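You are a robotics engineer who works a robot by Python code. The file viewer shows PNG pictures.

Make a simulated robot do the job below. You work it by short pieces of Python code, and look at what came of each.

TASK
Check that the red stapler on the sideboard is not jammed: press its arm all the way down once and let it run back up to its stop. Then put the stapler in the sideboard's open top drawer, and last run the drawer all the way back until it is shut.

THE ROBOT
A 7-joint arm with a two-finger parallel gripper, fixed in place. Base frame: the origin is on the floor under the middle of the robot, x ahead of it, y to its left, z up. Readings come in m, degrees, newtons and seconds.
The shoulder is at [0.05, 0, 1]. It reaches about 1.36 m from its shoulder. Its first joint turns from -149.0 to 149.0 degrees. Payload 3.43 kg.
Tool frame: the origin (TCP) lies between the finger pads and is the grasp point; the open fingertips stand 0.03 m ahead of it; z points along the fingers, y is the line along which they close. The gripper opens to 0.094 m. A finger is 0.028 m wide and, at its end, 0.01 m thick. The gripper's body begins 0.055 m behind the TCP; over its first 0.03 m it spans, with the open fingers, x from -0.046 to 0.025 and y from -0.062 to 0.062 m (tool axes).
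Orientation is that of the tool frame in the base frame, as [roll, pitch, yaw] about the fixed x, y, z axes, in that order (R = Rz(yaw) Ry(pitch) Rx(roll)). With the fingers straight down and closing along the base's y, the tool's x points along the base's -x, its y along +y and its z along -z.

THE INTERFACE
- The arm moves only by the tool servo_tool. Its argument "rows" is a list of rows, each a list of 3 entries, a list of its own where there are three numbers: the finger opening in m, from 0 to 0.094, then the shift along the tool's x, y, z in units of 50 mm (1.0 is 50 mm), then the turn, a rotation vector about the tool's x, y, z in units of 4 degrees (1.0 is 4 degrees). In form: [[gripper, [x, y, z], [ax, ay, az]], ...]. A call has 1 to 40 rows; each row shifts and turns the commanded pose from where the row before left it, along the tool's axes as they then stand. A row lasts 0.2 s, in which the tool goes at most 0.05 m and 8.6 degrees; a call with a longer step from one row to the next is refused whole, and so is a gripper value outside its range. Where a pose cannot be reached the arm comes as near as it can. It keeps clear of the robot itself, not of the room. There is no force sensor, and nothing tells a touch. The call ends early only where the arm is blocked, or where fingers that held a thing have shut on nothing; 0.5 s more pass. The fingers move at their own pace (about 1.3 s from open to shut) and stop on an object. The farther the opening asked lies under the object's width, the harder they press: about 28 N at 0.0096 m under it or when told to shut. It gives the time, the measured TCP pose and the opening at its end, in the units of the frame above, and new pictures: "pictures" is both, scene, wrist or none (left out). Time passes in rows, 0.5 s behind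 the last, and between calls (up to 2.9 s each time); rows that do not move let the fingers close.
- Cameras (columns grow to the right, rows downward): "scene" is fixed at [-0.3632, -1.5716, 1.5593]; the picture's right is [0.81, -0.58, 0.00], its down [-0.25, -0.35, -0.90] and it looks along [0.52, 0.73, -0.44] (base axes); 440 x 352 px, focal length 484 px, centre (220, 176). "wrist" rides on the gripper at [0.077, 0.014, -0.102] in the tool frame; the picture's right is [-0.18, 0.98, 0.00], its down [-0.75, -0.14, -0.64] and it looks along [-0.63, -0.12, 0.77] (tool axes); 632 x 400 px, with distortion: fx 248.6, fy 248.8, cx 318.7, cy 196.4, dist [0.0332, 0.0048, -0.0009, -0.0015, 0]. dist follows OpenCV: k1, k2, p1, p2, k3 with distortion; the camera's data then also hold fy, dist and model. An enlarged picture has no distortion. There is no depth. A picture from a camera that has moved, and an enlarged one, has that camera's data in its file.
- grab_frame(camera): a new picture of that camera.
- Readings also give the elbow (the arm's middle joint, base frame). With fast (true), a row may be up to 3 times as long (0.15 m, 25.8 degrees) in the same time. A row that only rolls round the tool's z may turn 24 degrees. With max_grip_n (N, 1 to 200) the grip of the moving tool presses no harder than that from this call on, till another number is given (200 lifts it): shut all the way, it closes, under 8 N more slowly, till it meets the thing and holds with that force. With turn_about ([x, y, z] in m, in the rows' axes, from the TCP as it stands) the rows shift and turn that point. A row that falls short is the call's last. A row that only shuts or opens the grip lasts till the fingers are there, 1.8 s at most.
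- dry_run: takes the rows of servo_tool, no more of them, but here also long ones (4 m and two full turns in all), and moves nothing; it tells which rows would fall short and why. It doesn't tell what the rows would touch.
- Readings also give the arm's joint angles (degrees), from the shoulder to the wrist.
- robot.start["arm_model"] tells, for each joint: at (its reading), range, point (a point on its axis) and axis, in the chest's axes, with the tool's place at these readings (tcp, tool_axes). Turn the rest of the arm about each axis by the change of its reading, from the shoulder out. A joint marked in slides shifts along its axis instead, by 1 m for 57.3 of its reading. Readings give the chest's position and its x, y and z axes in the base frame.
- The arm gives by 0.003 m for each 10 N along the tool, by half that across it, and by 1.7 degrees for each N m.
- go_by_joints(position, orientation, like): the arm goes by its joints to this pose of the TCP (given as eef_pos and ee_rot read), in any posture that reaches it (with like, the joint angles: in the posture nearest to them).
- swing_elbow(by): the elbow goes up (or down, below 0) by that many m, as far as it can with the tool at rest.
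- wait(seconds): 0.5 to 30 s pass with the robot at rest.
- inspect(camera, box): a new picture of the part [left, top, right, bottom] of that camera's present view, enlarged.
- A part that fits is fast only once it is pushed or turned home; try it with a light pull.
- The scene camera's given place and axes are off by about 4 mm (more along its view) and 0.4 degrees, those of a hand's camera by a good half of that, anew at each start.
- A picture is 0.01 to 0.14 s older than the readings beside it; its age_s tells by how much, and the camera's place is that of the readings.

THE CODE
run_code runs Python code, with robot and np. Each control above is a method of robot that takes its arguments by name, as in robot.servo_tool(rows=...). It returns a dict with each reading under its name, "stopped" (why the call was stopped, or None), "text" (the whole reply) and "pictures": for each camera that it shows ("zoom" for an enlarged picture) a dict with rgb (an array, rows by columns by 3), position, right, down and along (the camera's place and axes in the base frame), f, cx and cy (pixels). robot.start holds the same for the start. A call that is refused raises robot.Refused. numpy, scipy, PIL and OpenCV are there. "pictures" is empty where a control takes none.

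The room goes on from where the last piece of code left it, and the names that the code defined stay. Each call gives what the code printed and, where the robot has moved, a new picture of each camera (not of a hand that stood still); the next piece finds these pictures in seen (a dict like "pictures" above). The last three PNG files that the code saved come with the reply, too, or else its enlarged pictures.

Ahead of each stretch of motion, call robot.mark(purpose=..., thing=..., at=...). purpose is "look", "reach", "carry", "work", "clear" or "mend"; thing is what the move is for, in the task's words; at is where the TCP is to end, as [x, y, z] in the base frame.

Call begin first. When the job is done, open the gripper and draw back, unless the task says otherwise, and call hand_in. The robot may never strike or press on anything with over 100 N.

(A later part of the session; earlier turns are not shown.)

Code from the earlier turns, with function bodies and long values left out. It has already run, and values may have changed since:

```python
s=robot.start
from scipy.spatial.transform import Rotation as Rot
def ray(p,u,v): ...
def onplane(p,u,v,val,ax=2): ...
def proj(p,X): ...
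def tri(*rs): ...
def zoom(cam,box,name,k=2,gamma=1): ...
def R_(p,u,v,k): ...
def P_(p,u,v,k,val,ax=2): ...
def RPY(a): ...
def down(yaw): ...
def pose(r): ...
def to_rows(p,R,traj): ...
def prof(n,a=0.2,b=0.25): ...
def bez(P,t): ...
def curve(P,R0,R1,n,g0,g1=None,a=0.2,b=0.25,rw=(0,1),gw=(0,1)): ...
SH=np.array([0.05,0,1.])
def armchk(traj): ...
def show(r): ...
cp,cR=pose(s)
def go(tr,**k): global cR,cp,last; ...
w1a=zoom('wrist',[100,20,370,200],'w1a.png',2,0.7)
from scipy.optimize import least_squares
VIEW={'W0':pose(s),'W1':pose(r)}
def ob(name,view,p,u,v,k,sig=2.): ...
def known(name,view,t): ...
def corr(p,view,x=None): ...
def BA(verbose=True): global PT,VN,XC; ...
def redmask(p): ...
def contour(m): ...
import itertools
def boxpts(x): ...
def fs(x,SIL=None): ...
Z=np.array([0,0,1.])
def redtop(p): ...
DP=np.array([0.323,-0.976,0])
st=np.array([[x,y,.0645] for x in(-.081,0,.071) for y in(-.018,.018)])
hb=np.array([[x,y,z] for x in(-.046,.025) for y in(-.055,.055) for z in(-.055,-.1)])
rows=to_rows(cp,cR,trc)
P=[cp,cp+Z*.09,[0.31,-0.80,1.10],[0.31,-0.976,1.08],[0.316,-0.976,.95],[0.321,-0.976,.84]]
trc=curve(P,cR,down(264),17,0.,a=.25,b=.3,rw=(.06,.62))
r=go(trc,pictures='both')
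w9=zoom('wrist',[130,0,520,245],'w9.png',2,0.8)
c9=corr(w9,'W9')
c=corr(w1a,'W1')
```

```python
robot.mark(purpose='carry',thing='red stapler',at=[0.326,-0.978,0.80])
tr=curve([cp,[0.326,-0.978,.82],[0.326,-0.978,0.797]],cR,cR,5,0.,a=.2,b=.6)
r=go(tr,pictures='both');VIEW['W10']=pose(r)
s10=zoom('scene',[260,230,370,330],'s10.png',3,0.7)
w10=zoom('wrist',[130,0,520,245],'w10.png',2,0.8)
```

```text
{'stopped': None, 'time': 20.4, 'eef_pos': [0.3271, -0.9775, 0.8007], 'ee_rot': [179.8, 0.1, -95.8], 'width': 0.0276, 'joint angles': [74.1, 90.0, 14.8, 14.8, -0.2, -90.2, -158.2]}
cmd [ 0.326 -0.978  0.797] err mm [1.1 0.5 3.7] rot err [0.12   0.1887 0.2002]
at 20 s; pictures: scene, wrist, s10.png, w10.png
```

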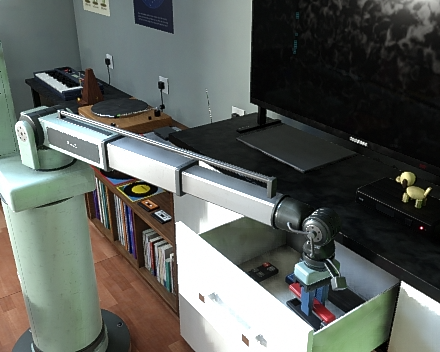

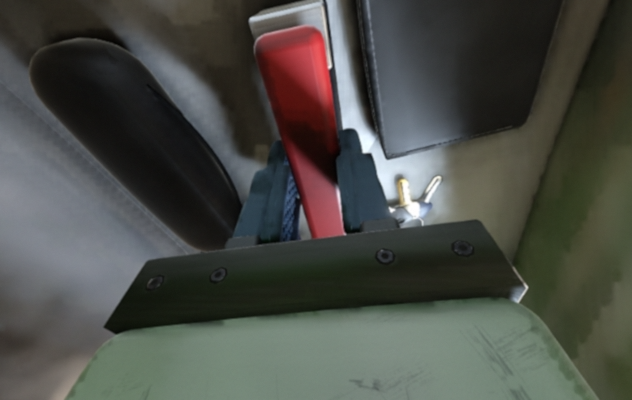

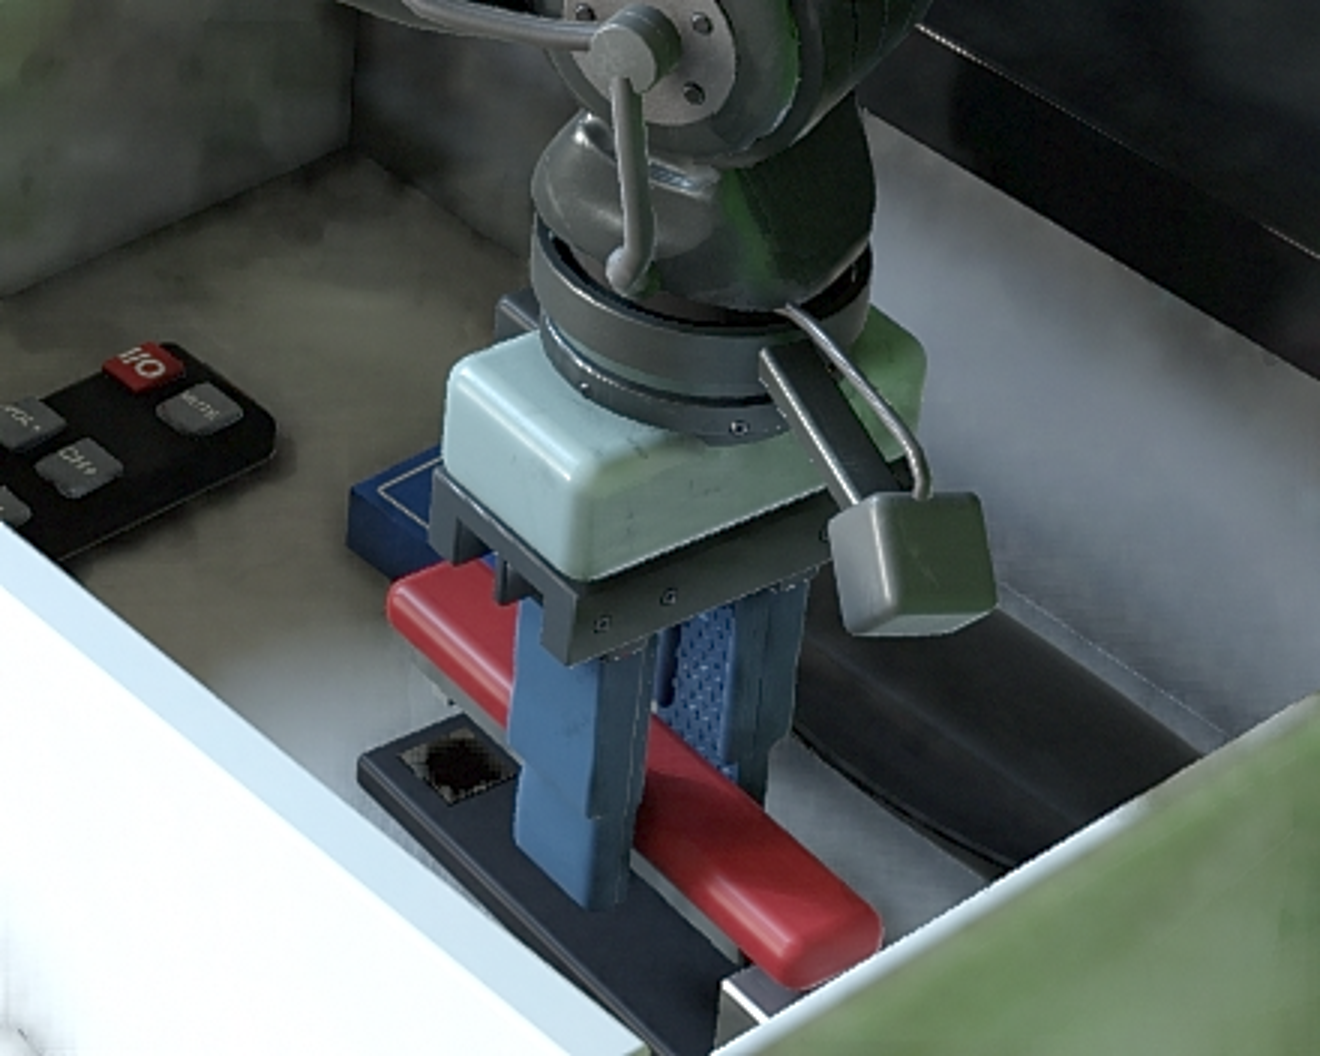

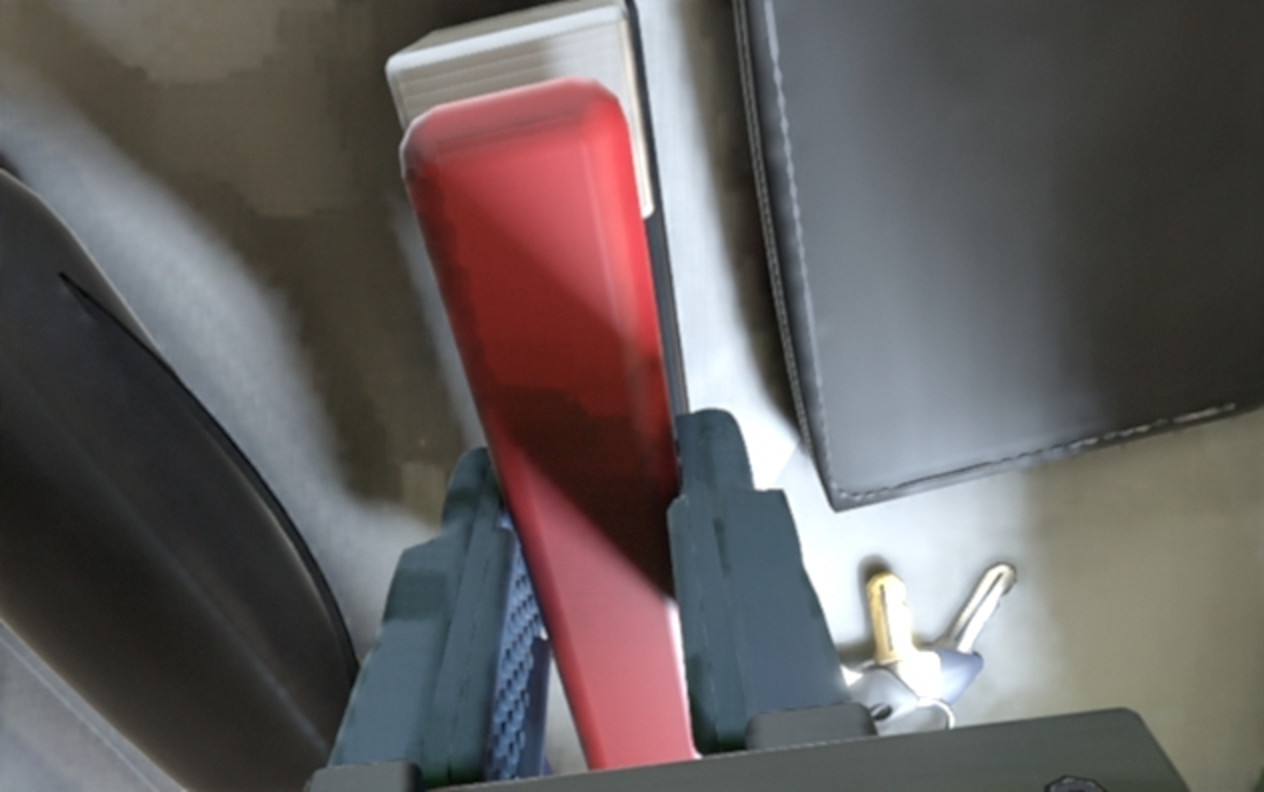

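```python
AM=s['arm_model']
def fk(q):
    R=Rot.identity();t=np.zeros(3)
    for i in range(7):
        d=q[i]-AM['at'][i];ax=np.array(AM['axis'][i]);p=np.array(AM['point'][i])
        if AM['slides'][i]: Ri=Rot.identity();ti=ax*d/57.3
        else: Ri=Rot.from_rotvec(ax*np.radians(d));ti=p-Ri.apply(p)
        t=t+R.apply(ti);R=R*Ri
    return t+R.apply(AM['tcp'])+Z,R*Rot.from_matrix(np.array(AM['tool_axes']).T)
def ik(p,R,q0):
    def f(q):
        a,b=fk(q);return np.r_[(a-p)*100,np.degrees((b*R.inv()).as_rotvec()),q[2]-q[3]]
    return least_squares(f,q0).x
def grid(xs,ys,zs): return np.array(list(itertools.product(xs,ys,zs)))
ls=np.linspace
HAND=np.vstack([grid((-.014,.014),ls(-.04,.04,5),ls(-.055,.03,6)),grid(ls(-.046,.025,4),ls(-.055,.055,6),ls(-.1,-.055,3)),grid((-.04,0,.04),(-.04,0,.04),ls(-.24,-.1,6)),grid((.06,.1),(-.005,.035),(-.13,-.085))])
BOX={'top':([.395,-1.7,0],[.9,-.2,.958]),'front':([.141,-1.132,.70],[.166,-.673,.926]),'handle':([.11,-1.005,.803],[.141,-.82,.825]),'lw':([.15,-.7,.72],[.5,-.688,.888]),'rw':([.15,-1.12,.72],[.5,-1.105,.888])}
def dist(P,b): return np.linalg.norm(np.maximum(0,np.maximum(np.array(b[0])-P,P-np.array(b[1]))),axis=1).min()
def chk(tr,q):
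    for g,p,R in tr:
        q=ik(p,R,q);P=p+R.apply(HAND);w=p-R.apply([0,0,.2]);B=SH+ls(0,1,40)[:,None]*(w-SH)
        print(round(g,3),p,q.round(0),{k:round(float(dist(P,b)),3) for k,b in BOX.items()},'boom %.3f'%min(dist(B,b) for b in BOX.values()))
RP=Rot.from_euler('y',-55,degrees=True)*down(250)
print(RP.as_matrix())
PS=np.array([0.092,-0.905,0.895])
P=[cp,[0.322,-0.978,.95],[0.31,-0.97,1.06],[0.13,-0.93,1.08],[0.045,-0.905,1.0],[0.045,-0.905,.895],PS]
tro=curve(P,cR,RP,19,0.05,0.0,a=.2,b=.25,rw=(.25,.92),gw=(.3,.31))
chk(tro,np.array(r['joint angles']))
chk([(0,np.array([.37,-.905,.895]),RP)],np.array([80,90,12,12,50,-90,-150.]))
rows=to_rows(cp,cR,tro);print(max(np.linalg.norm(r_[1]) for r_ in rows),4*max(np.linalg.norm(r_[2]) for r_ in rows))
print(robot.dry_run(rows=to_rows(cp,cR,tro+[(0,np.array([.38,-.905,.895]),RP)]))['text'])
```

```text
[[-0.1962 -0.539   0.8192]
 [-0.9397  0.342   0.    ]
 [-0.2802 -0.7698 -0.5736]]
0.05 [ 0.3259 -0.978   0.8016] [  74.   90.   15.   15.    0.  -90. -158.] {'top': 0.01, 'front': 0.103, 'handle': 0.131, 'lw': 0.226, 'rw': 0.027} boom 0.082
0.05 [ 0.3254 -0.9779  0.8154] [  74.   91.   15.   15.    0.  -91. -158.] {'top': 0.01, 'front': 0.102, 'handle': 0.135, 'lw': 0.226, 'rw': 0.03} boom 0.090
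0.05 [ 0.3243 -0.9777  0.8384] [  74.   92.   15.   15.    0.  -92. -158.] {'top': 0.011, 'front': 0.101, 'handle': 0.142, 'lw': 0.226, 'rw': 0.045} boom 0.107
0.05 [ 0.3214 -0.9769  0.8705] [  74.   94.   15.   15.    0.  -94. -158.] {'top': 0.014, 'front': 0.098, 'handle': 0.14, 'lw': 0.228, 'rw': 0.073} boom 0.134
0.05 [ 0.3152 -0.9751  0.9049] [  75.   96.   15.   15.    0.  -96. -159.] {'top': 0.02, 'front': 0.098, 'handle': 0.142, 'lw': 0.235, 'rw': 0.106} boom 0.158
0.05 [ 0.3044 -0.9721  0.938 ] [  76.   98.   15.   15.    2.  -98. -159.] {'top': 0.048, 'front': 0.098, 'handle': 0.148, 'lw': 0.243, 'rw': 0.117} boom 0.174
0.0 [ 0.2876 -0.9677  0.9684] [  78.  100.   15.   15.    8.  -99. -159.] {'top': 0.062, 'front': 0.085, 'handle': 0.154, 'lw': 0.251, 'rw': 0.131} boom 0.188
0.0 [ 0.2642 -0.9616  0.9935] [  80.  101.   14.   14.   14. -100. -159.] {'top': 0.085, 'front': 0.071, 'handle': 0.158, 'lw': 0.25, 'rw': 0.15} boom 0.201
0.0 [ 0.2351 -0.9541  1.0113] [  83.  102.   14.   14.   19. -100. -159.] {'top': 0.117, 'front': 0.058, 'handle': 0.158, 'lw': 0.247, 'rw': 0.167} boom 0.210
0.0 [ 0.2024 -0.9457  1.0202] [  86.  102.   14.   14.   25. -101. -159.] {'top': 0.151, 'front': 0.05, 'handle': 0.154, 'lw': 0.24, 'rw': 0.178} boom 0.217
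0.0 [ 0.1686 -0.937   1.0203] [  89.  102.   13.   13.   31. -101. -159.] {'top': 0.184, 'front': 0.047, 'handle': 0.148, 'lw': 0.231, 'rw': 0.185} boom 0.222
0.0 [ 0.1359 -0.9285  1.0117] [  92.  101.   13.   13.   36. -101. -160.] {'top': 0.214, 'front': 0.043, 'handle': 0.138, 'lw': 0.22, 'rw': 0.19} boom 0.226
0.0 [ 0.1063 -0.9205  0.9949] [  95.   99.   13.   13.   42. -101. -161.] {'top': 0.241, 'front': 0.045, 'handle': 0.12, 'lw': 0.211, 'rw': 0.191} boom 0.228
0.0 [ 0.0827 -0.9135  0.9703] [  97.   97.   12.   12.   47. -101. -162.] {'top': 0.262, 'front': 0.043, 'handle': 0.1, 'lw': 0.203, 'rw': 0.189} boom 0.228
0.0 [ 0.0692 -0.9084  0.9406] [  99.   94.   12.   12.   52. -100. -163.] {'top': 0.276, 'front': 0.036, 'handle': 0.077, 'lw': 0.198, 'rw': 0.184} boom 0.225
0.0 [ 0.069  -0.9059  0.9152] [  99.   92.   12.   12.   55.  -99. -164.] {'top': 0.277, 'front': 0.024, 'handle': 0.056, 'lw': 0.194, 'rw': 0.18} boom 0.218
0.0 [ 0.0783 -0.9051  0.8997] [  99.   91.   12.   12.   55.  -97. -164.] {'top': 0.268, 'front': 0.014, 'handle': 0.039, 'lw': 0.19, 'rw': 0.177} boom 0.208
0.0 [ 0.0883 -0.905   0.8953] [  98.   91.   12.   12.   55.  -97. -164.] {'top': 0.258, 'front': 0.004, 'handle': 0.028, 'lw': 0.187, 'rw': 0.175} boom 0.200
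0.0 [ 0.092 -0.905  0.895] [  98.   91.   12.   12.   55.  -97. -164.] {'top': 0.254, 'front': 0.0, 'handle': 0.025, 'lw': 0.186, 'rw': 0.175} boom 0.197
0 [ 0.37  -0.905  0.895] [  80.   91.   12.   12.   55.  -82. -154.] {'top': 0.0, 'front': 0.04, 'handle': 0.123, 'lw': 0.143, 'rw': 0.109} boom 0.081
0.699768397577922 5.734322570031705
every row is in reach
at 20 s; pictures: scene, wrist
```

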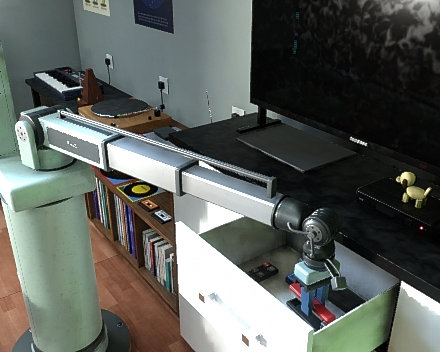

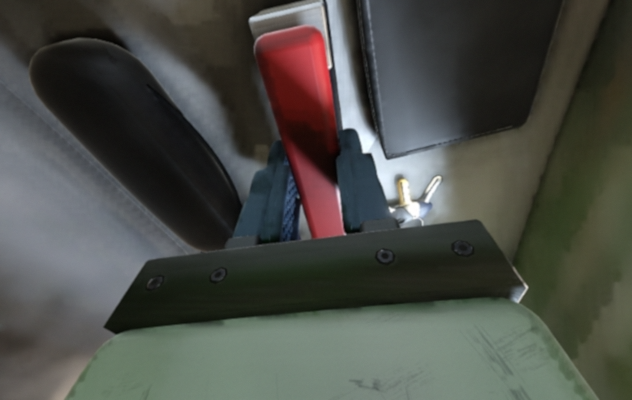

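```python
robot.mark(purpose='clear',thing='red stapler',at=[0.322,-0.977,0.875])
tr=[(0.052,cp.copy(),cR)]+curve([cp,cp+Z*.04,[0.322,-0.977,0.875]],cR,cR,4,0.052,a=.4,b=.2)
r=go(tr,pictures='both')
s11=zoom('scene',[260,230,370,330],'s11.png',3,0.7)
```

```text
{'stopped': None, 'time': 22.5, 'eef_pos': [0.3224, -0.9775, 0.8771], 'ee_rot': [-179.9, -0.2, -95.9], 'width': 0.0522, 'joint angles': [74.5, 94.3, 14.8, 14.8, 0.1, -94.1, -158.5]}
cmd [ 0.322 -0.977  0.875] err mm [ 0.4 -0.5  2.1] rot err [-0.2093 -0.0787  0.1002]
at 23 s; pictures: scene, wrist, s11.png
```

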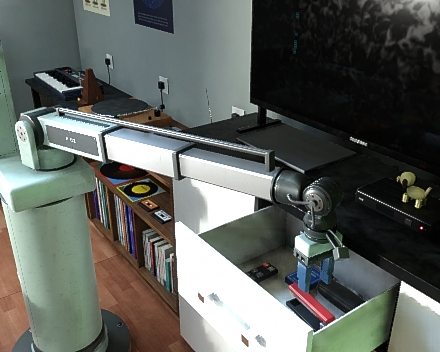

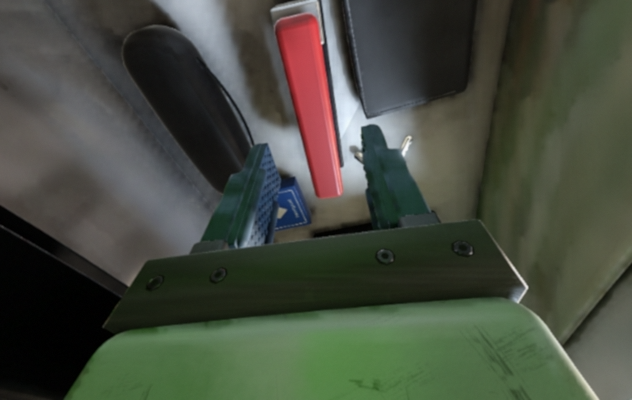

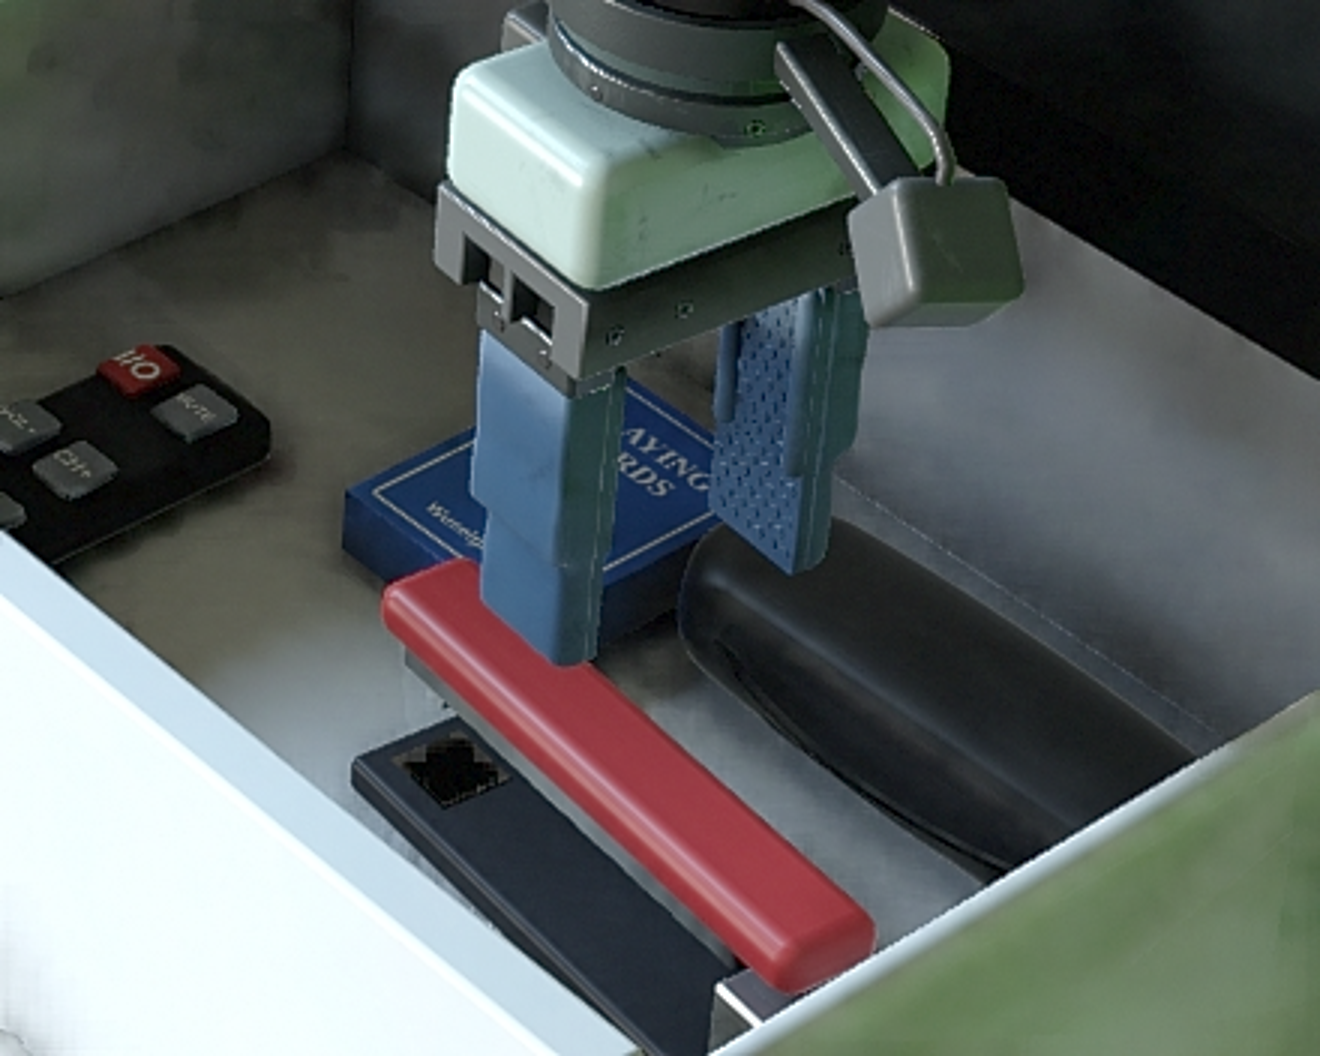

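```python
robot.mark(purpose='reach',thing='top drawer',at=PS.tolist())
P=[cp,[0.318,-0.977,.98],[0.29,-0.968,1.05],[0.13,-0.93,1.065],[0.045,-0.905,1.0],[0.048,-0.905,.895],PS]
tro=curve(P,cR,RP,17,0.0,0.0,a=.15,b=.25,rw=(.14,.92))
chk(tro,np.array(r['joint angles']))
r=go(tro,pictures='both');VIEW['W12']=pose(r)
s12=zoom('scene',[110,170,410,352],'s12.png',3,0.8)
```

```text
0.0 [ 0.3217 -0.977   0.8814] [  74.   95.   15.   15.    0.  -95. -158.] {'top': 0.014, 'front': 0.099, 'handle': 0.142, 'lw': 0.231, 'rw': 0.083} boom 0.143
0.0 [ 0.3202 -0.9767  0.9004] [  75.   96.   15.   15.    0.  -96. -159.] {'top': 0.015, 'front': 0.101, 'handle': 0.145, 'lw': 0.235, 'rw': 0.101} boom 0.156
0.0 [ 0.3145 -0.9754  0.9316] [  75.   97.   15.   15.    0.  -97. -159.] {'top': 0.035, 'front': 0.107, 'handle': 0.153, 'lw': 0.245, 'rw': 0.112} boom 0.174
0.0 [ 0.3025 -0.9724  0.9614] [  76.   99.   15.   15.    4.  -99. -159.] {'top': 0.049, 'front': 0.098, 'handle': 0.16, 'lw': 0.253, 'rw': 0.123} boom 0.187
0.0 [ 0.2831 -0.9674  0.9868] [  78.  101.   15.   15.   10.  -99. -158.] {'top': 0.066, 'front': 0.085, 'handle': 0.164, 'lw': 0.255, 'rw': 0.14} boom 0.199
0.0 [ 0.2574 -0.9608  1.0053] [  81.  101.   14.   14.   15. -100. -158.] {'top': 0.094, 'front': 0.071, 'handle': 0.164, 'lw': 0.252, 'rw': 0.158} boom 0.209
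0.0 [ 0.228  -0.9532  1.0164] [  83.  102.   14.   14.   20. -101. -159.] {'top': 0.126, 'front': 0.058, 'handle': 0.16, 'lw': 0.247, 'rw': 0.17} boom 0.214
0.0 [ 0.1969 -0.9452  1.0204] [  86.  102.   14.   14.   26. -101. -159.] {'top': 0.157, 'front': 0.05, 'handle': 0.153, 'lw': 0.24, 'rw': 0.178} boom 0.218
0.0 [ 0.1657 -0.937   1.0179] [  89.  101.   13.   13.   31. -101. -160.] {'top': 0.186, 'front': 0.045, 'handle': 0.146, 'lw': 0.23, 'rw': 0.184} boom 0.221
0.0 [ 0.1356 -0.9289  1.009 ] [  92.  100.   13.   13.   36. -101. -160.] {'top': 0.214, 'front': 0.041, 'handle': 0.135, 'lw': 0.22, 'rw': 0.189} boom 0.225
0.0 [ 0.1082 -0.9213  0.9937] [  94.   99.   13.   13.   41. -101. -161.] {'top': 0.239, 'front': 0.043, 'handle': 0.119, 'lw': 0.211, 'rw': 0.19} boom 0.227
0.0 [ 0.0855 -0.9144  0.9716] [  97.   97.   12.   12.   46. -101. -162.] {'top': 0.259, 'front': 0.042, 'handle': 0.101, 'lw': 0.204, 'rw': 0.188} boom 0.227
0.0 [ 0.0711 -0.909   0.9434] [  98.   94.   12.   12.   51. -100. -163.] {'top': 0.274, 'front': 0.035, 'handle': 0.079, 'lw': 0.198, 'rw': 0.184} boom 0.225
0.0 [ 0.0695 -0.906   0.9171] [  99.   92.   12.   12.   55.  -99. -164.] {'top': 0.277, 'front': 0.024, 'handle': 0.057, 'lw': 0.194, 'rw': 0.18} boom 0.219
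0.0 [ 0.0781 -0.9051  0.9004] [  99.   91.   12.   12.   55.  -98. -164.] {'top': 0.268, 'front': 0.014, 'handle': 0.039, 'lw': 0.19, 'rw': 0.177} boom 0.208
0.0 [ 0.0882 -0.905   0.8953] [  98.   91.   12.   12.   55.  -97. -164.] {'top': 0.258, 'front': 0.004, 'handle': 0.028, 'lw': 0.187, 'rw': 0.175} boom 0.200
0.0 [ 0.092 -0.905  0.895] [  98.   91.   12.   12.   55.  -97. -164.] {'top': 0.254, 'front': 0.0, 'handle': 0.025, 'lw': 0.186, 'rw': 0.175} boom 0.197
{'stopped': None, 'time': 26.4, 'eef_pos': [0.0922, -0.9043, 0.8943], 'ee_rot': [-126.3, 16.5, -101.6], 'width': 0.0001, 'joint angles': [97.6, 90.5, 11.8, 11.8, 55.1, -96.7, -163.8]}
cmd [ 0.092 -0.905  0.895] err mm [ 0.2  0.7 -0.7] rot err [ 0.149  -0.4144  0.0815]
at 26 s; pictures: scene, wrist, s12.png
```

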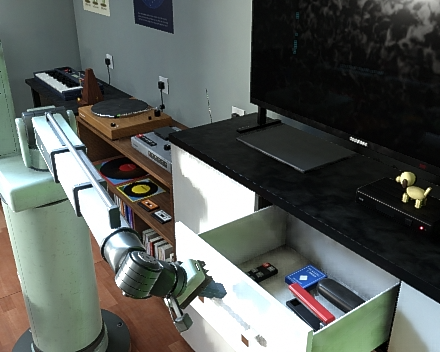

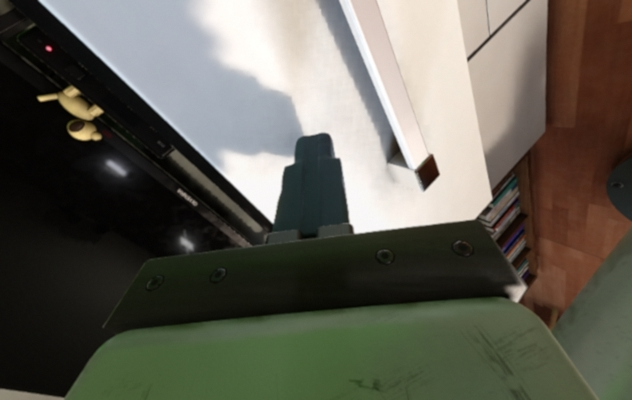

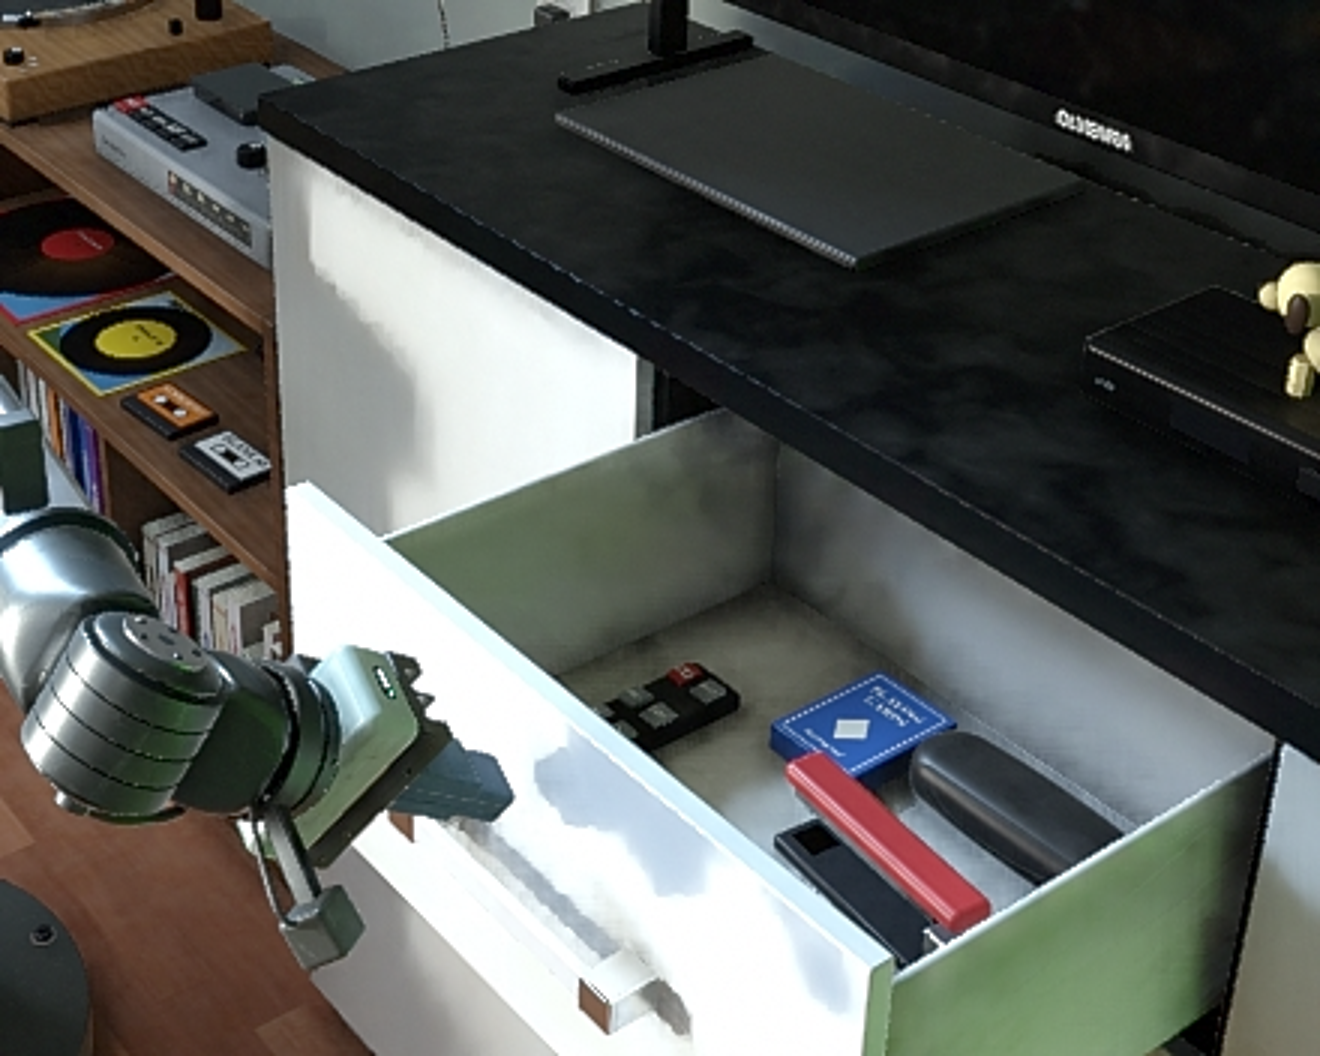

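```python
PE=np.array([0.369,-0.905,0.895])
robot.mark(purpose='work',thing='top drawer',at=PE.tolist())
v=np.array([4,7,8,10,13,16,19,20,20,20,20,20,19,17,15,13,11,9,7,5,4,3,2.])
u=np.cumsum(v)/v.sum()
tr=[(0.,PS+(PE-PS)*a,RP) for a in u]
r=go(tr,pictures='both');VIEW['W13']=pose(r)
s13=zoom('scene',[220,170,440,352],'s13.png',3,1)
s13b=zoom('scene',[365,255,440,315],'s13b.png',3,1)
```

```text
{'stopped': None, 'time': 31.2, 'eef_pos': [0.3681, -0.9046, 0.8967], 'ee_rot': [-126.5, 16.5, -101.6], 'width': 0.0001, 'joint angles': [80.3, 90.7, 11.9, 12.0, 54.7, -82.6, -153.8]}
cmd [ 0.369 -0.905  0.895] err mm [-0.9  0.4  1.7] rot err [ 0.1878 -0.2265  0.138 ]
at 31 s; pictures: scene, wrist, s13.png, s13b.png
```

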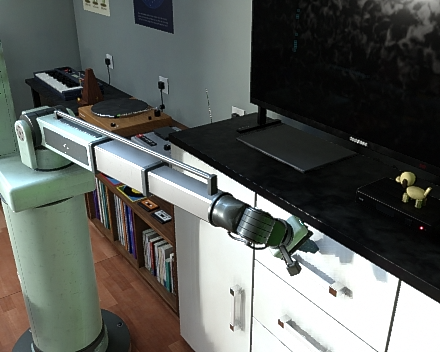

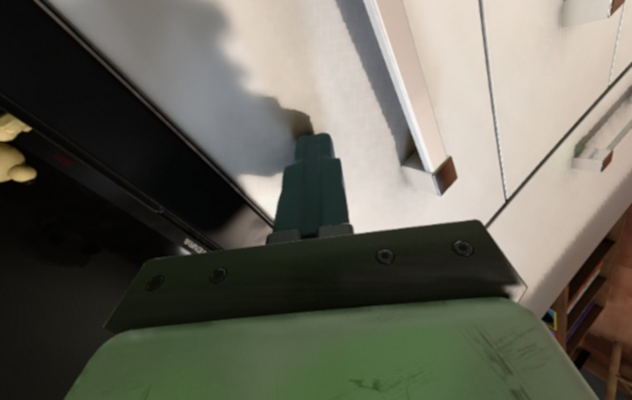

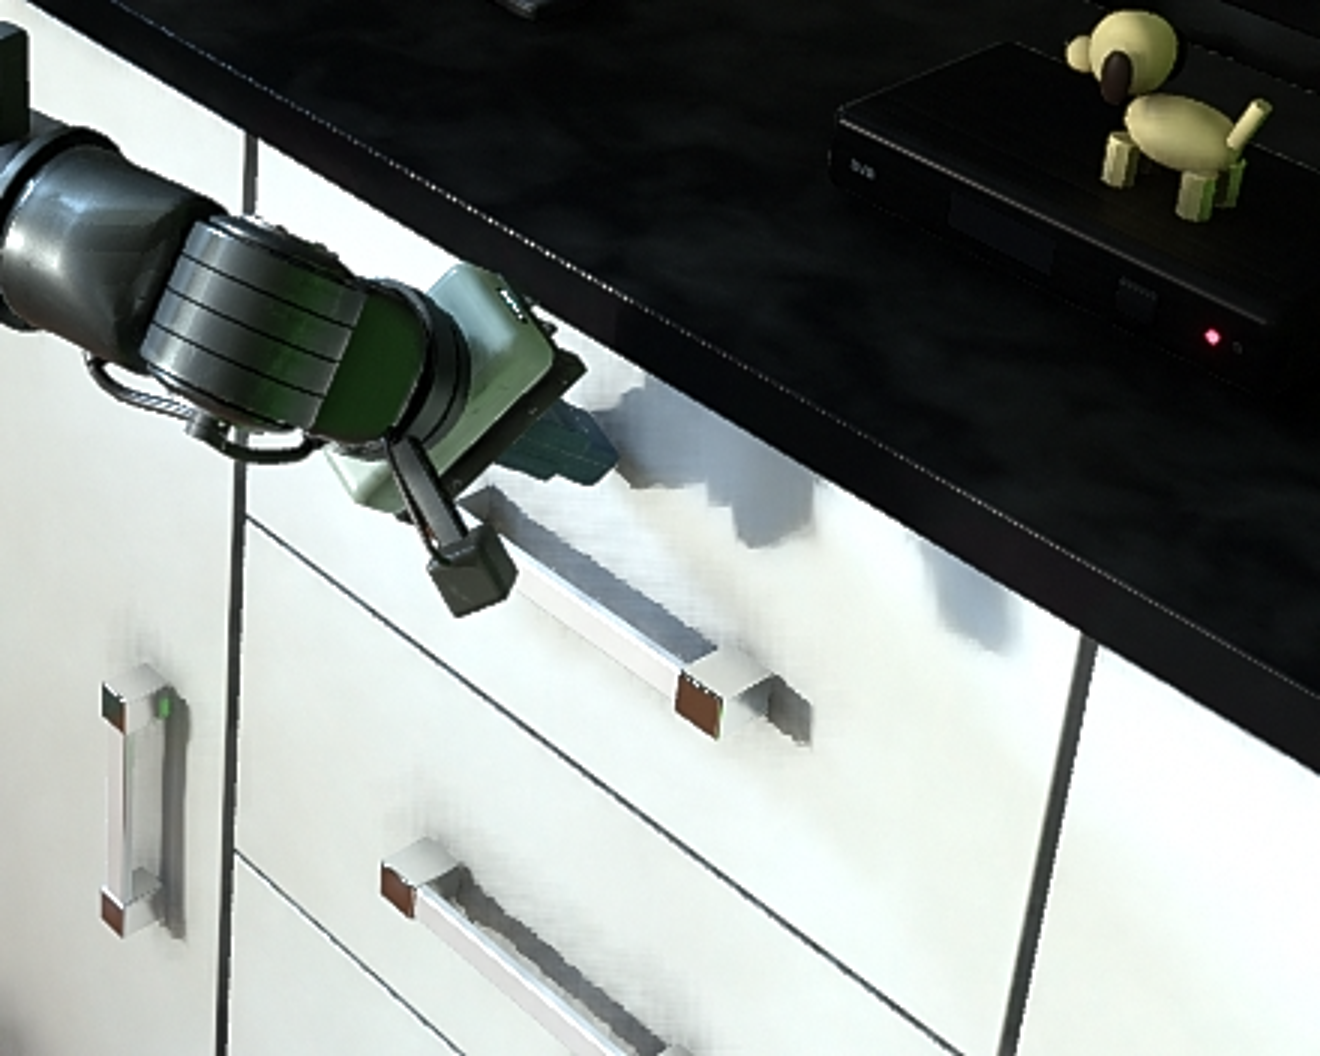

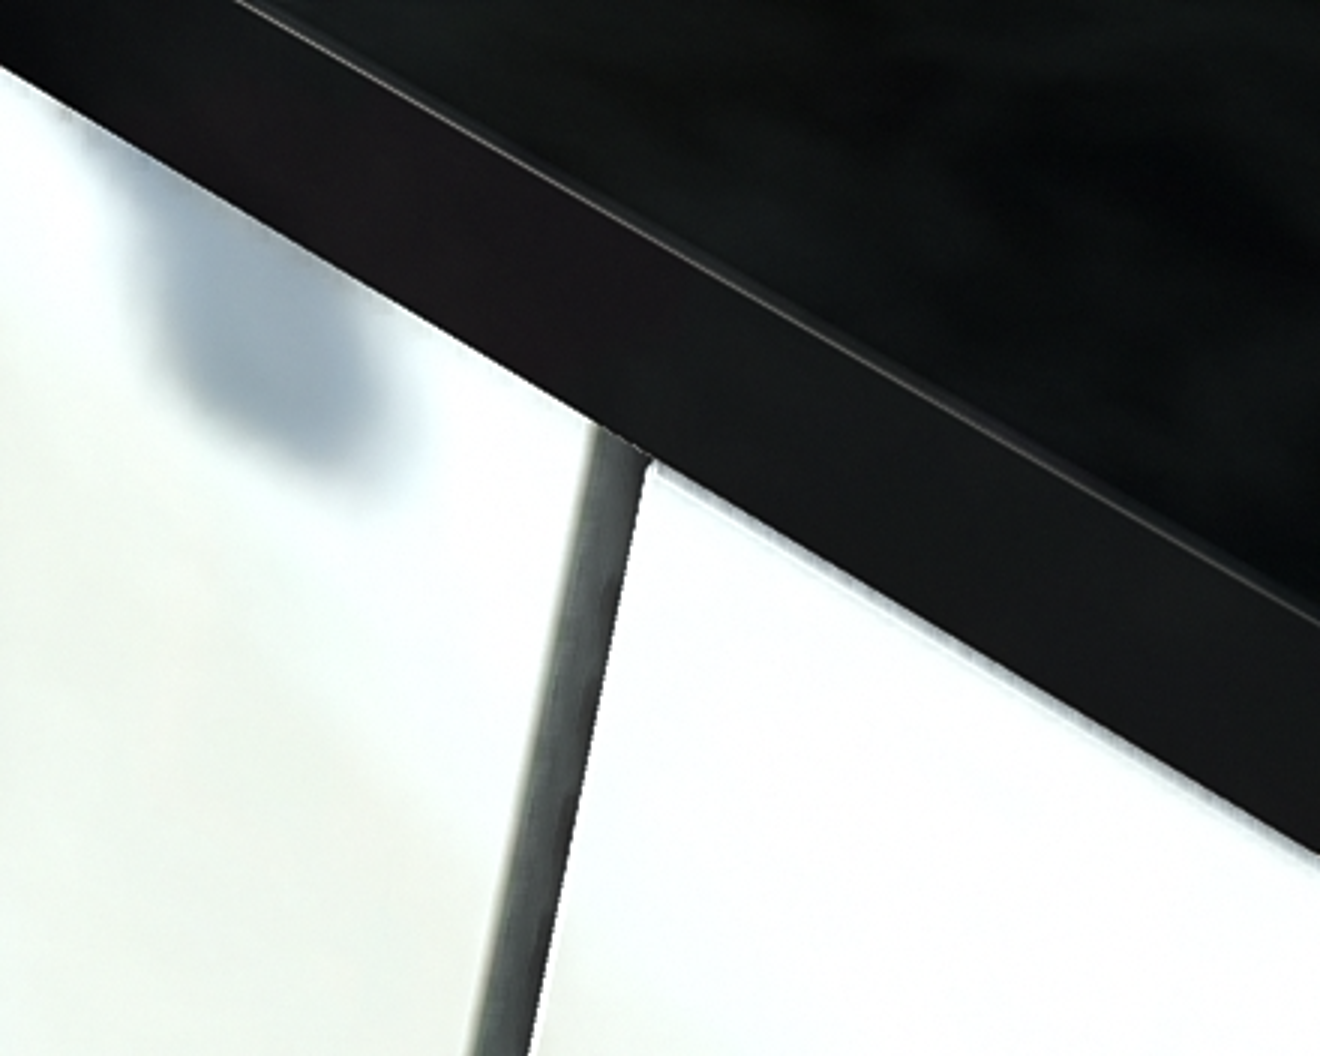

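```python
a=zoom('scene',[235,240,275,275],'a.png',3,1)
b=zoom('wrist',[470,165,550,230],'b.png',2,1)
g=a['rgb'].mean(2)
for v_ in range(20,350,20):
    row=g[v_,170:260];w=np.where(row<140)[0];print(v_,w.min()+170 if len(w) else None,w.max()+170 if len(w) else None)
```

```text
20 170 259
40 170 259
60 170 222
80 173 259
100 200 259
120 199 220
140 198 219
160 198 219
180 197 218
200 196 240
220 196 259
240 195 216
260 194 215
280 194 215
300 193 214
320 192 213
340 192 213
at 31 s; pictures: a.png, b.png
```

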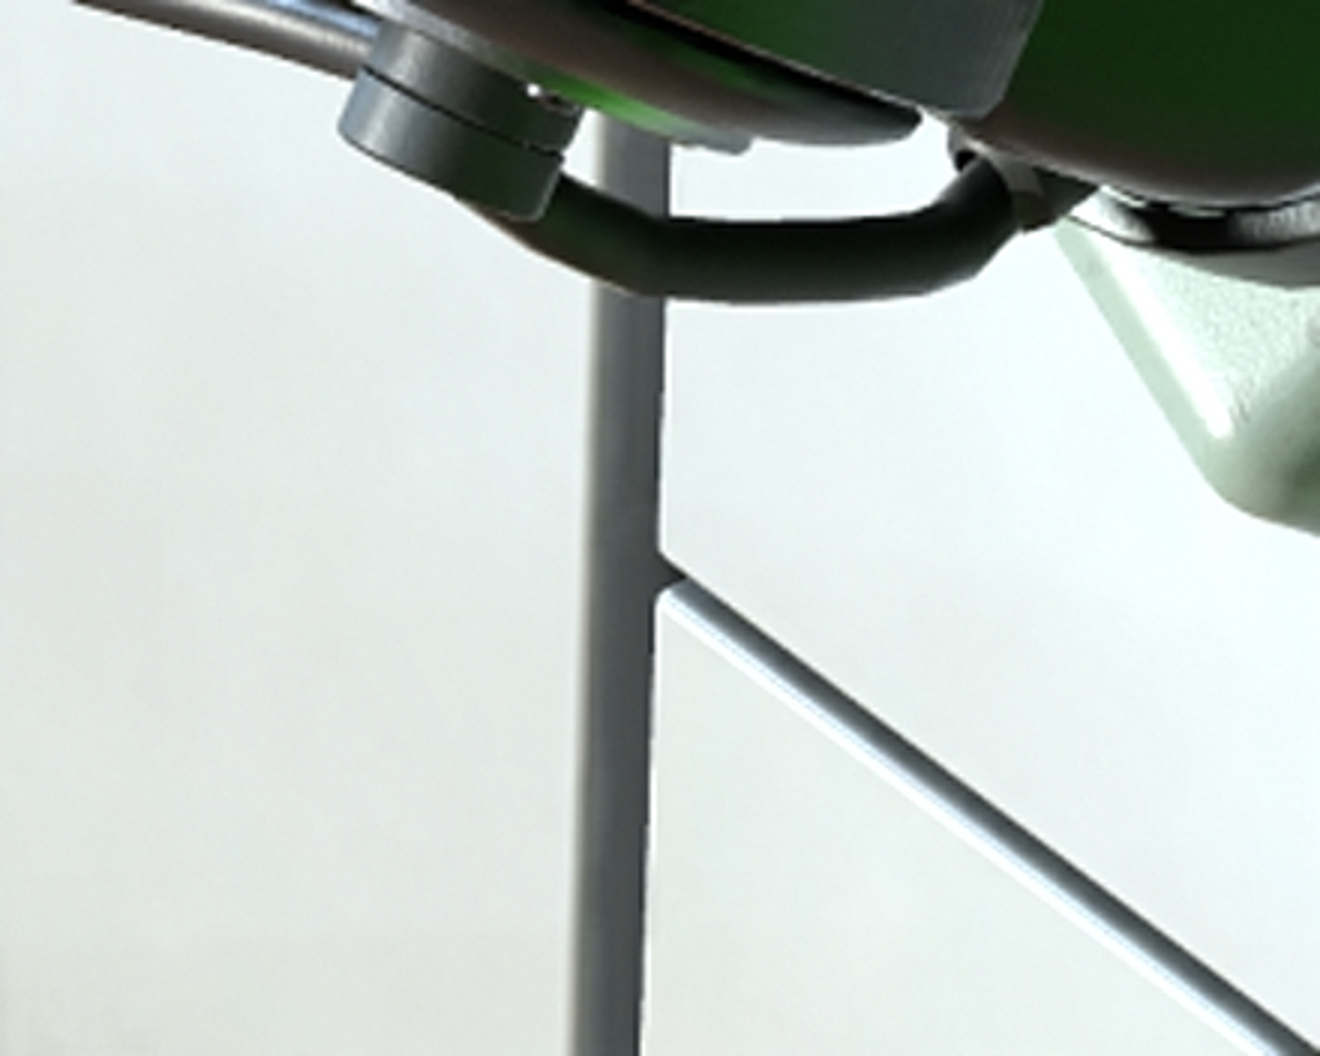

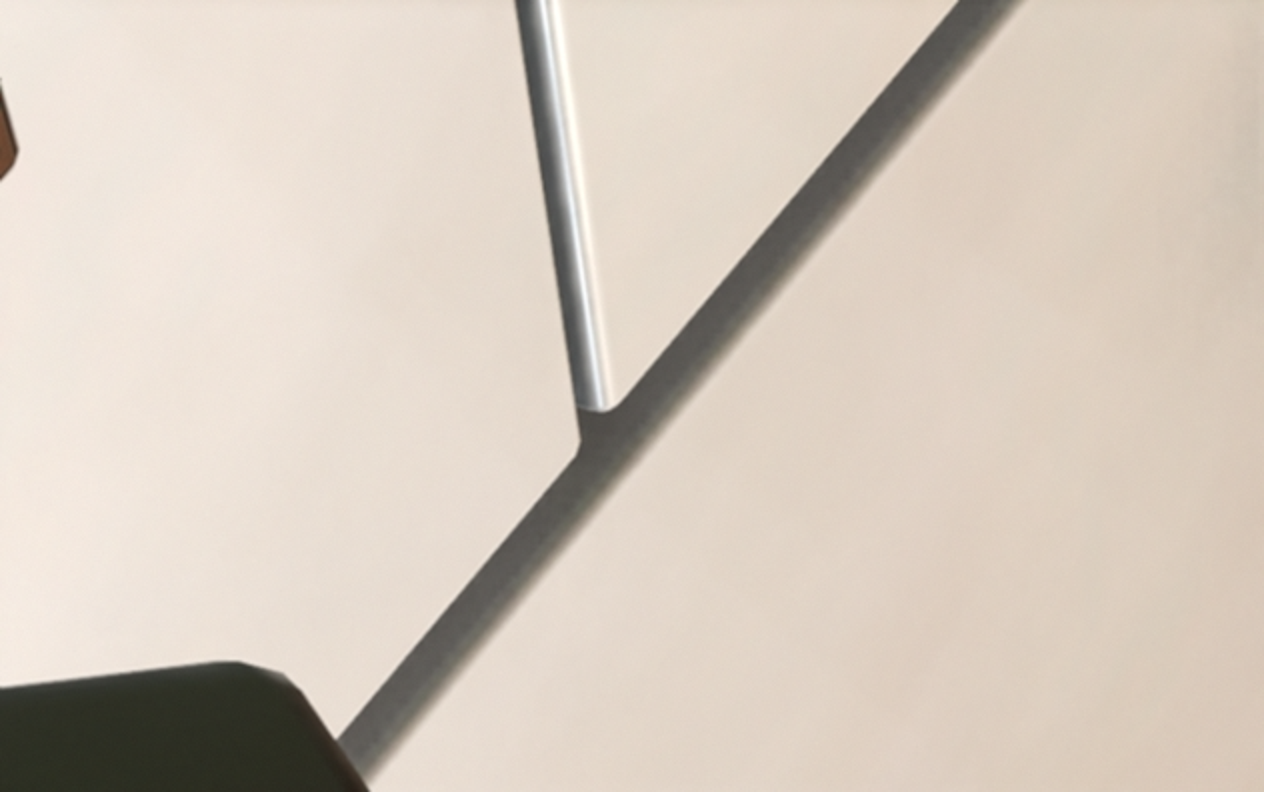

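```python
PB=np.array([0.24,-0.905,0.96])
robot.mark(purpose='clear',thing='top drawer',at=PB.tolist())
tr=curve([cp,PB],cR,cR,8,0.0,0.094,a=.3,b=.4,gw=(.12,.121))
r=go(tr,pictures='both')
a=zoom('scene',[235,240,275,275],'a.png',3,1)
f=zoom('scene',[150,100,440,352],'f.png',3,0.85)
g=a['rgb'].mean(2)
for v_ in range(100,350,30):
    row=g[v_,170:260];w=np.where(row<140)[0];print(v_,w.min()+170 if len(w) else None,w.max()+170 if len(w) else None)
```

```text
{'stopped': None, 'time': 33.0, 'eef_pos': [0.2388, -0.9033, 0.9625], 'ee_rot': [-126.5, 16.4, -101.7], 'width': 0.0939, 'joint angles': [88.4, 94.8, 11.6, 11.7, 55.2, -91.4, -155.1]}
cmd [ 0.24  -0.905  0.96 ] err mm [-1.2  1.7  2.5] rot err [ 0.0897 -0.2063  0.0381]
100 170 221
130 170 259
160 170 259
190 170 259
220 170 259
250 170 226
280 170 215
310 170 214
340 192 213
at 33 s; pictures: scene, wrist, a.png, f.png
```

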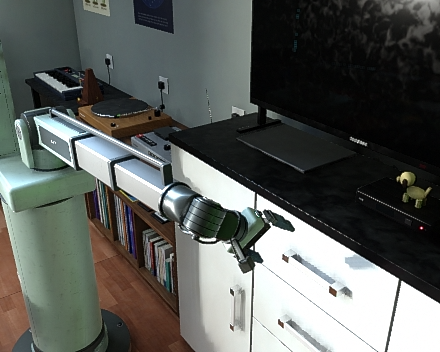

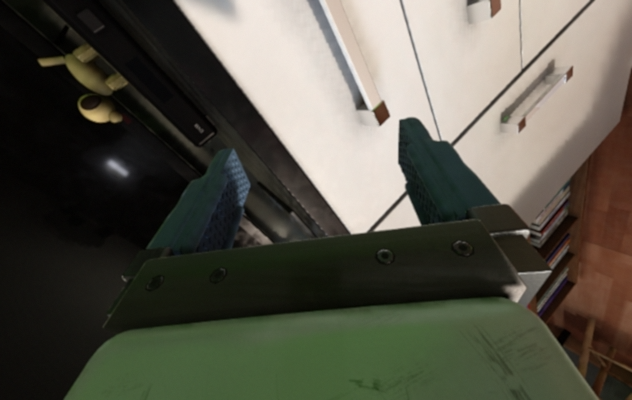

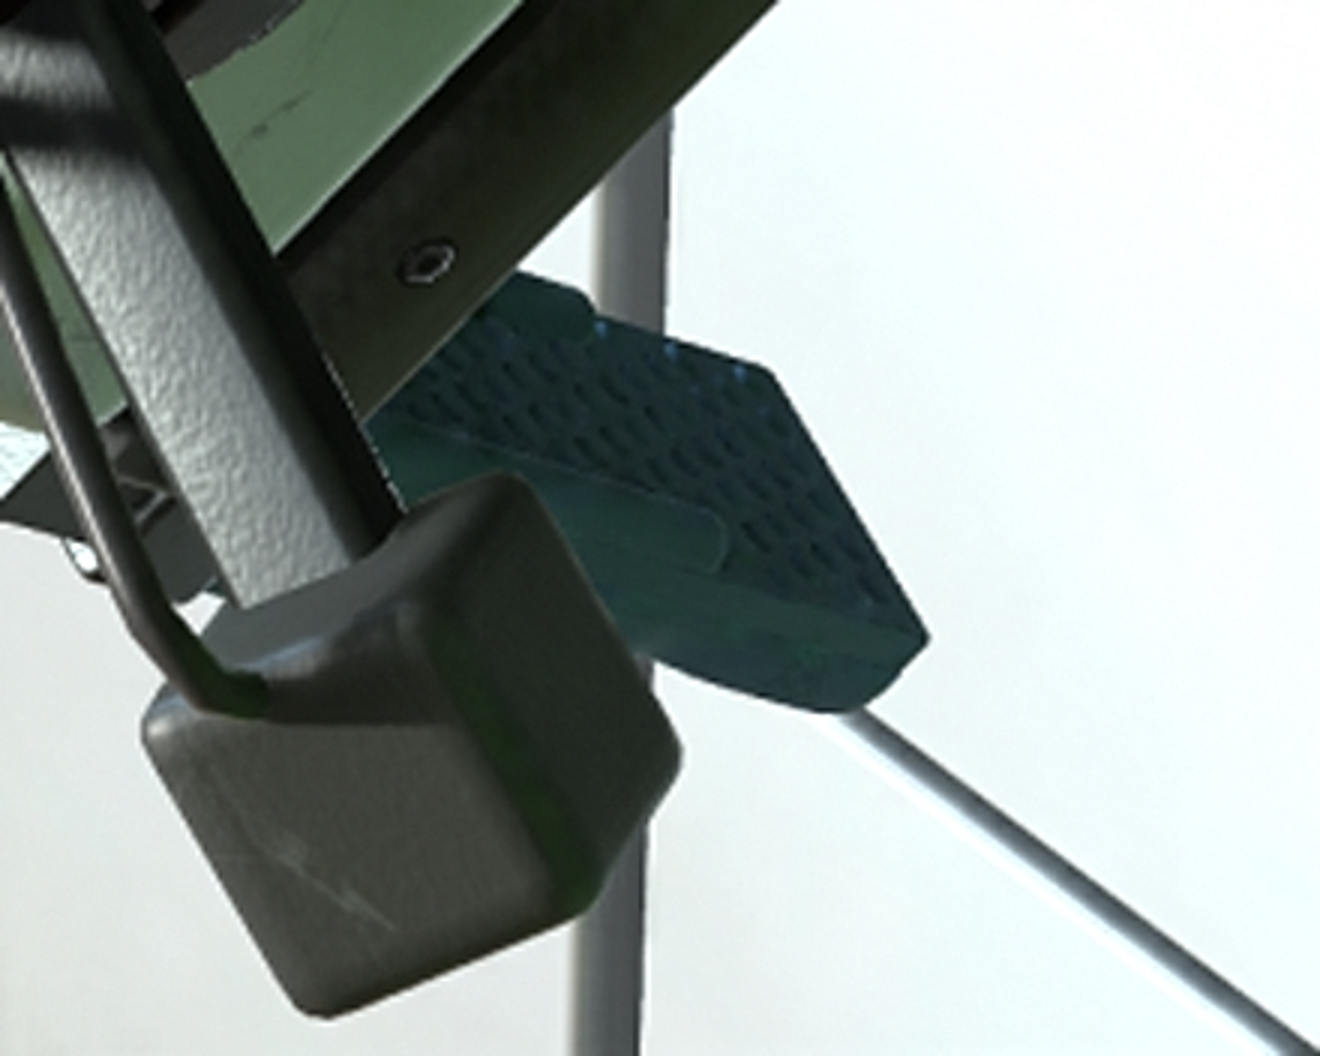

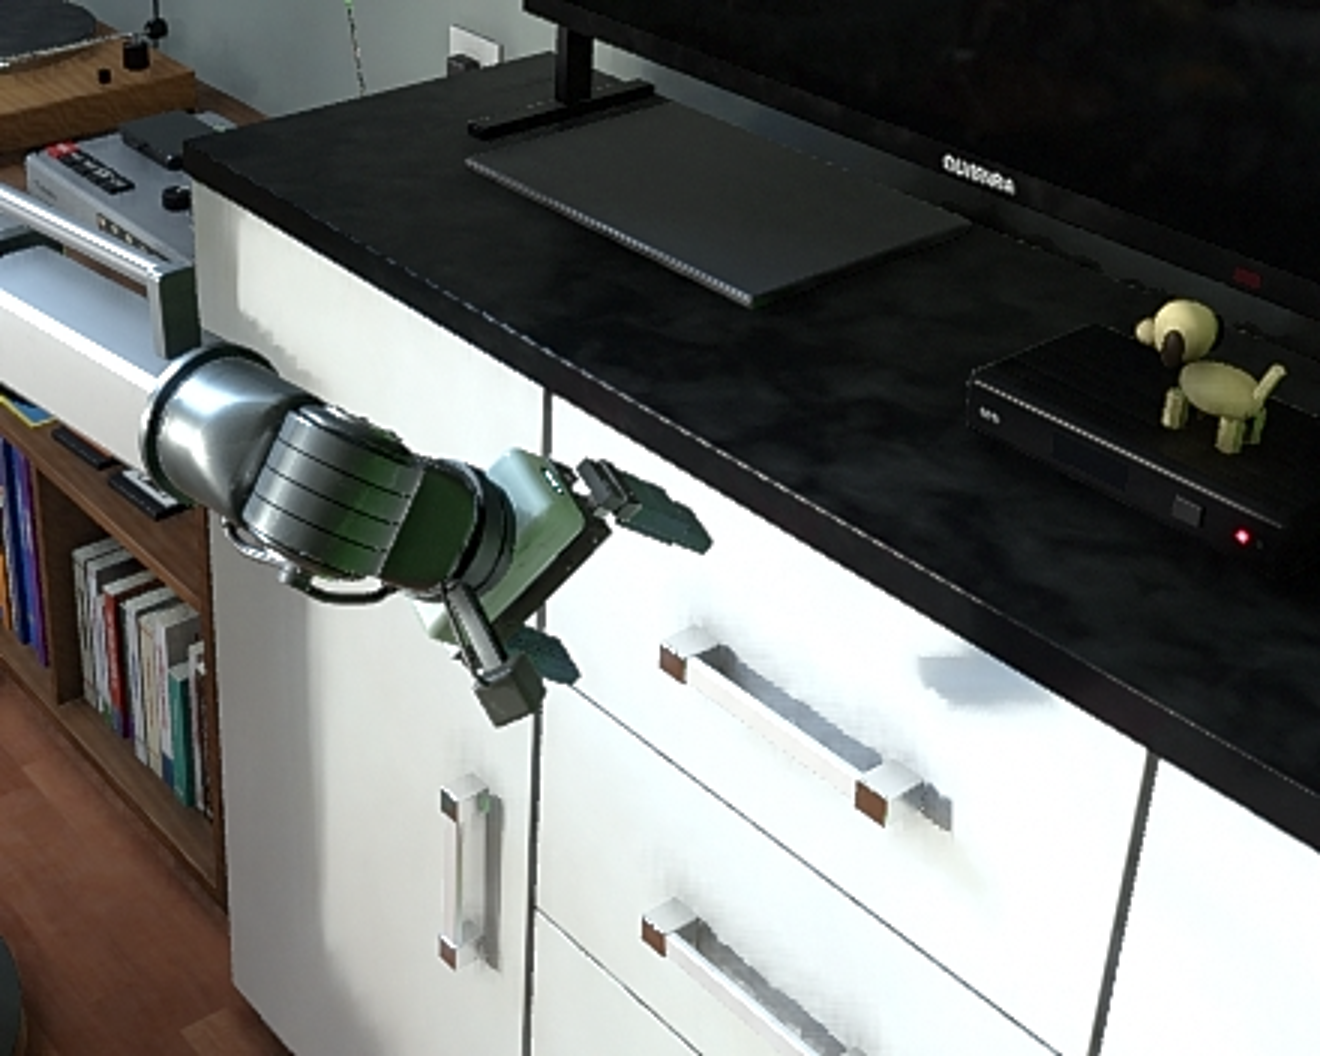

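Request:
hand_in()

```text
Handed in.
```

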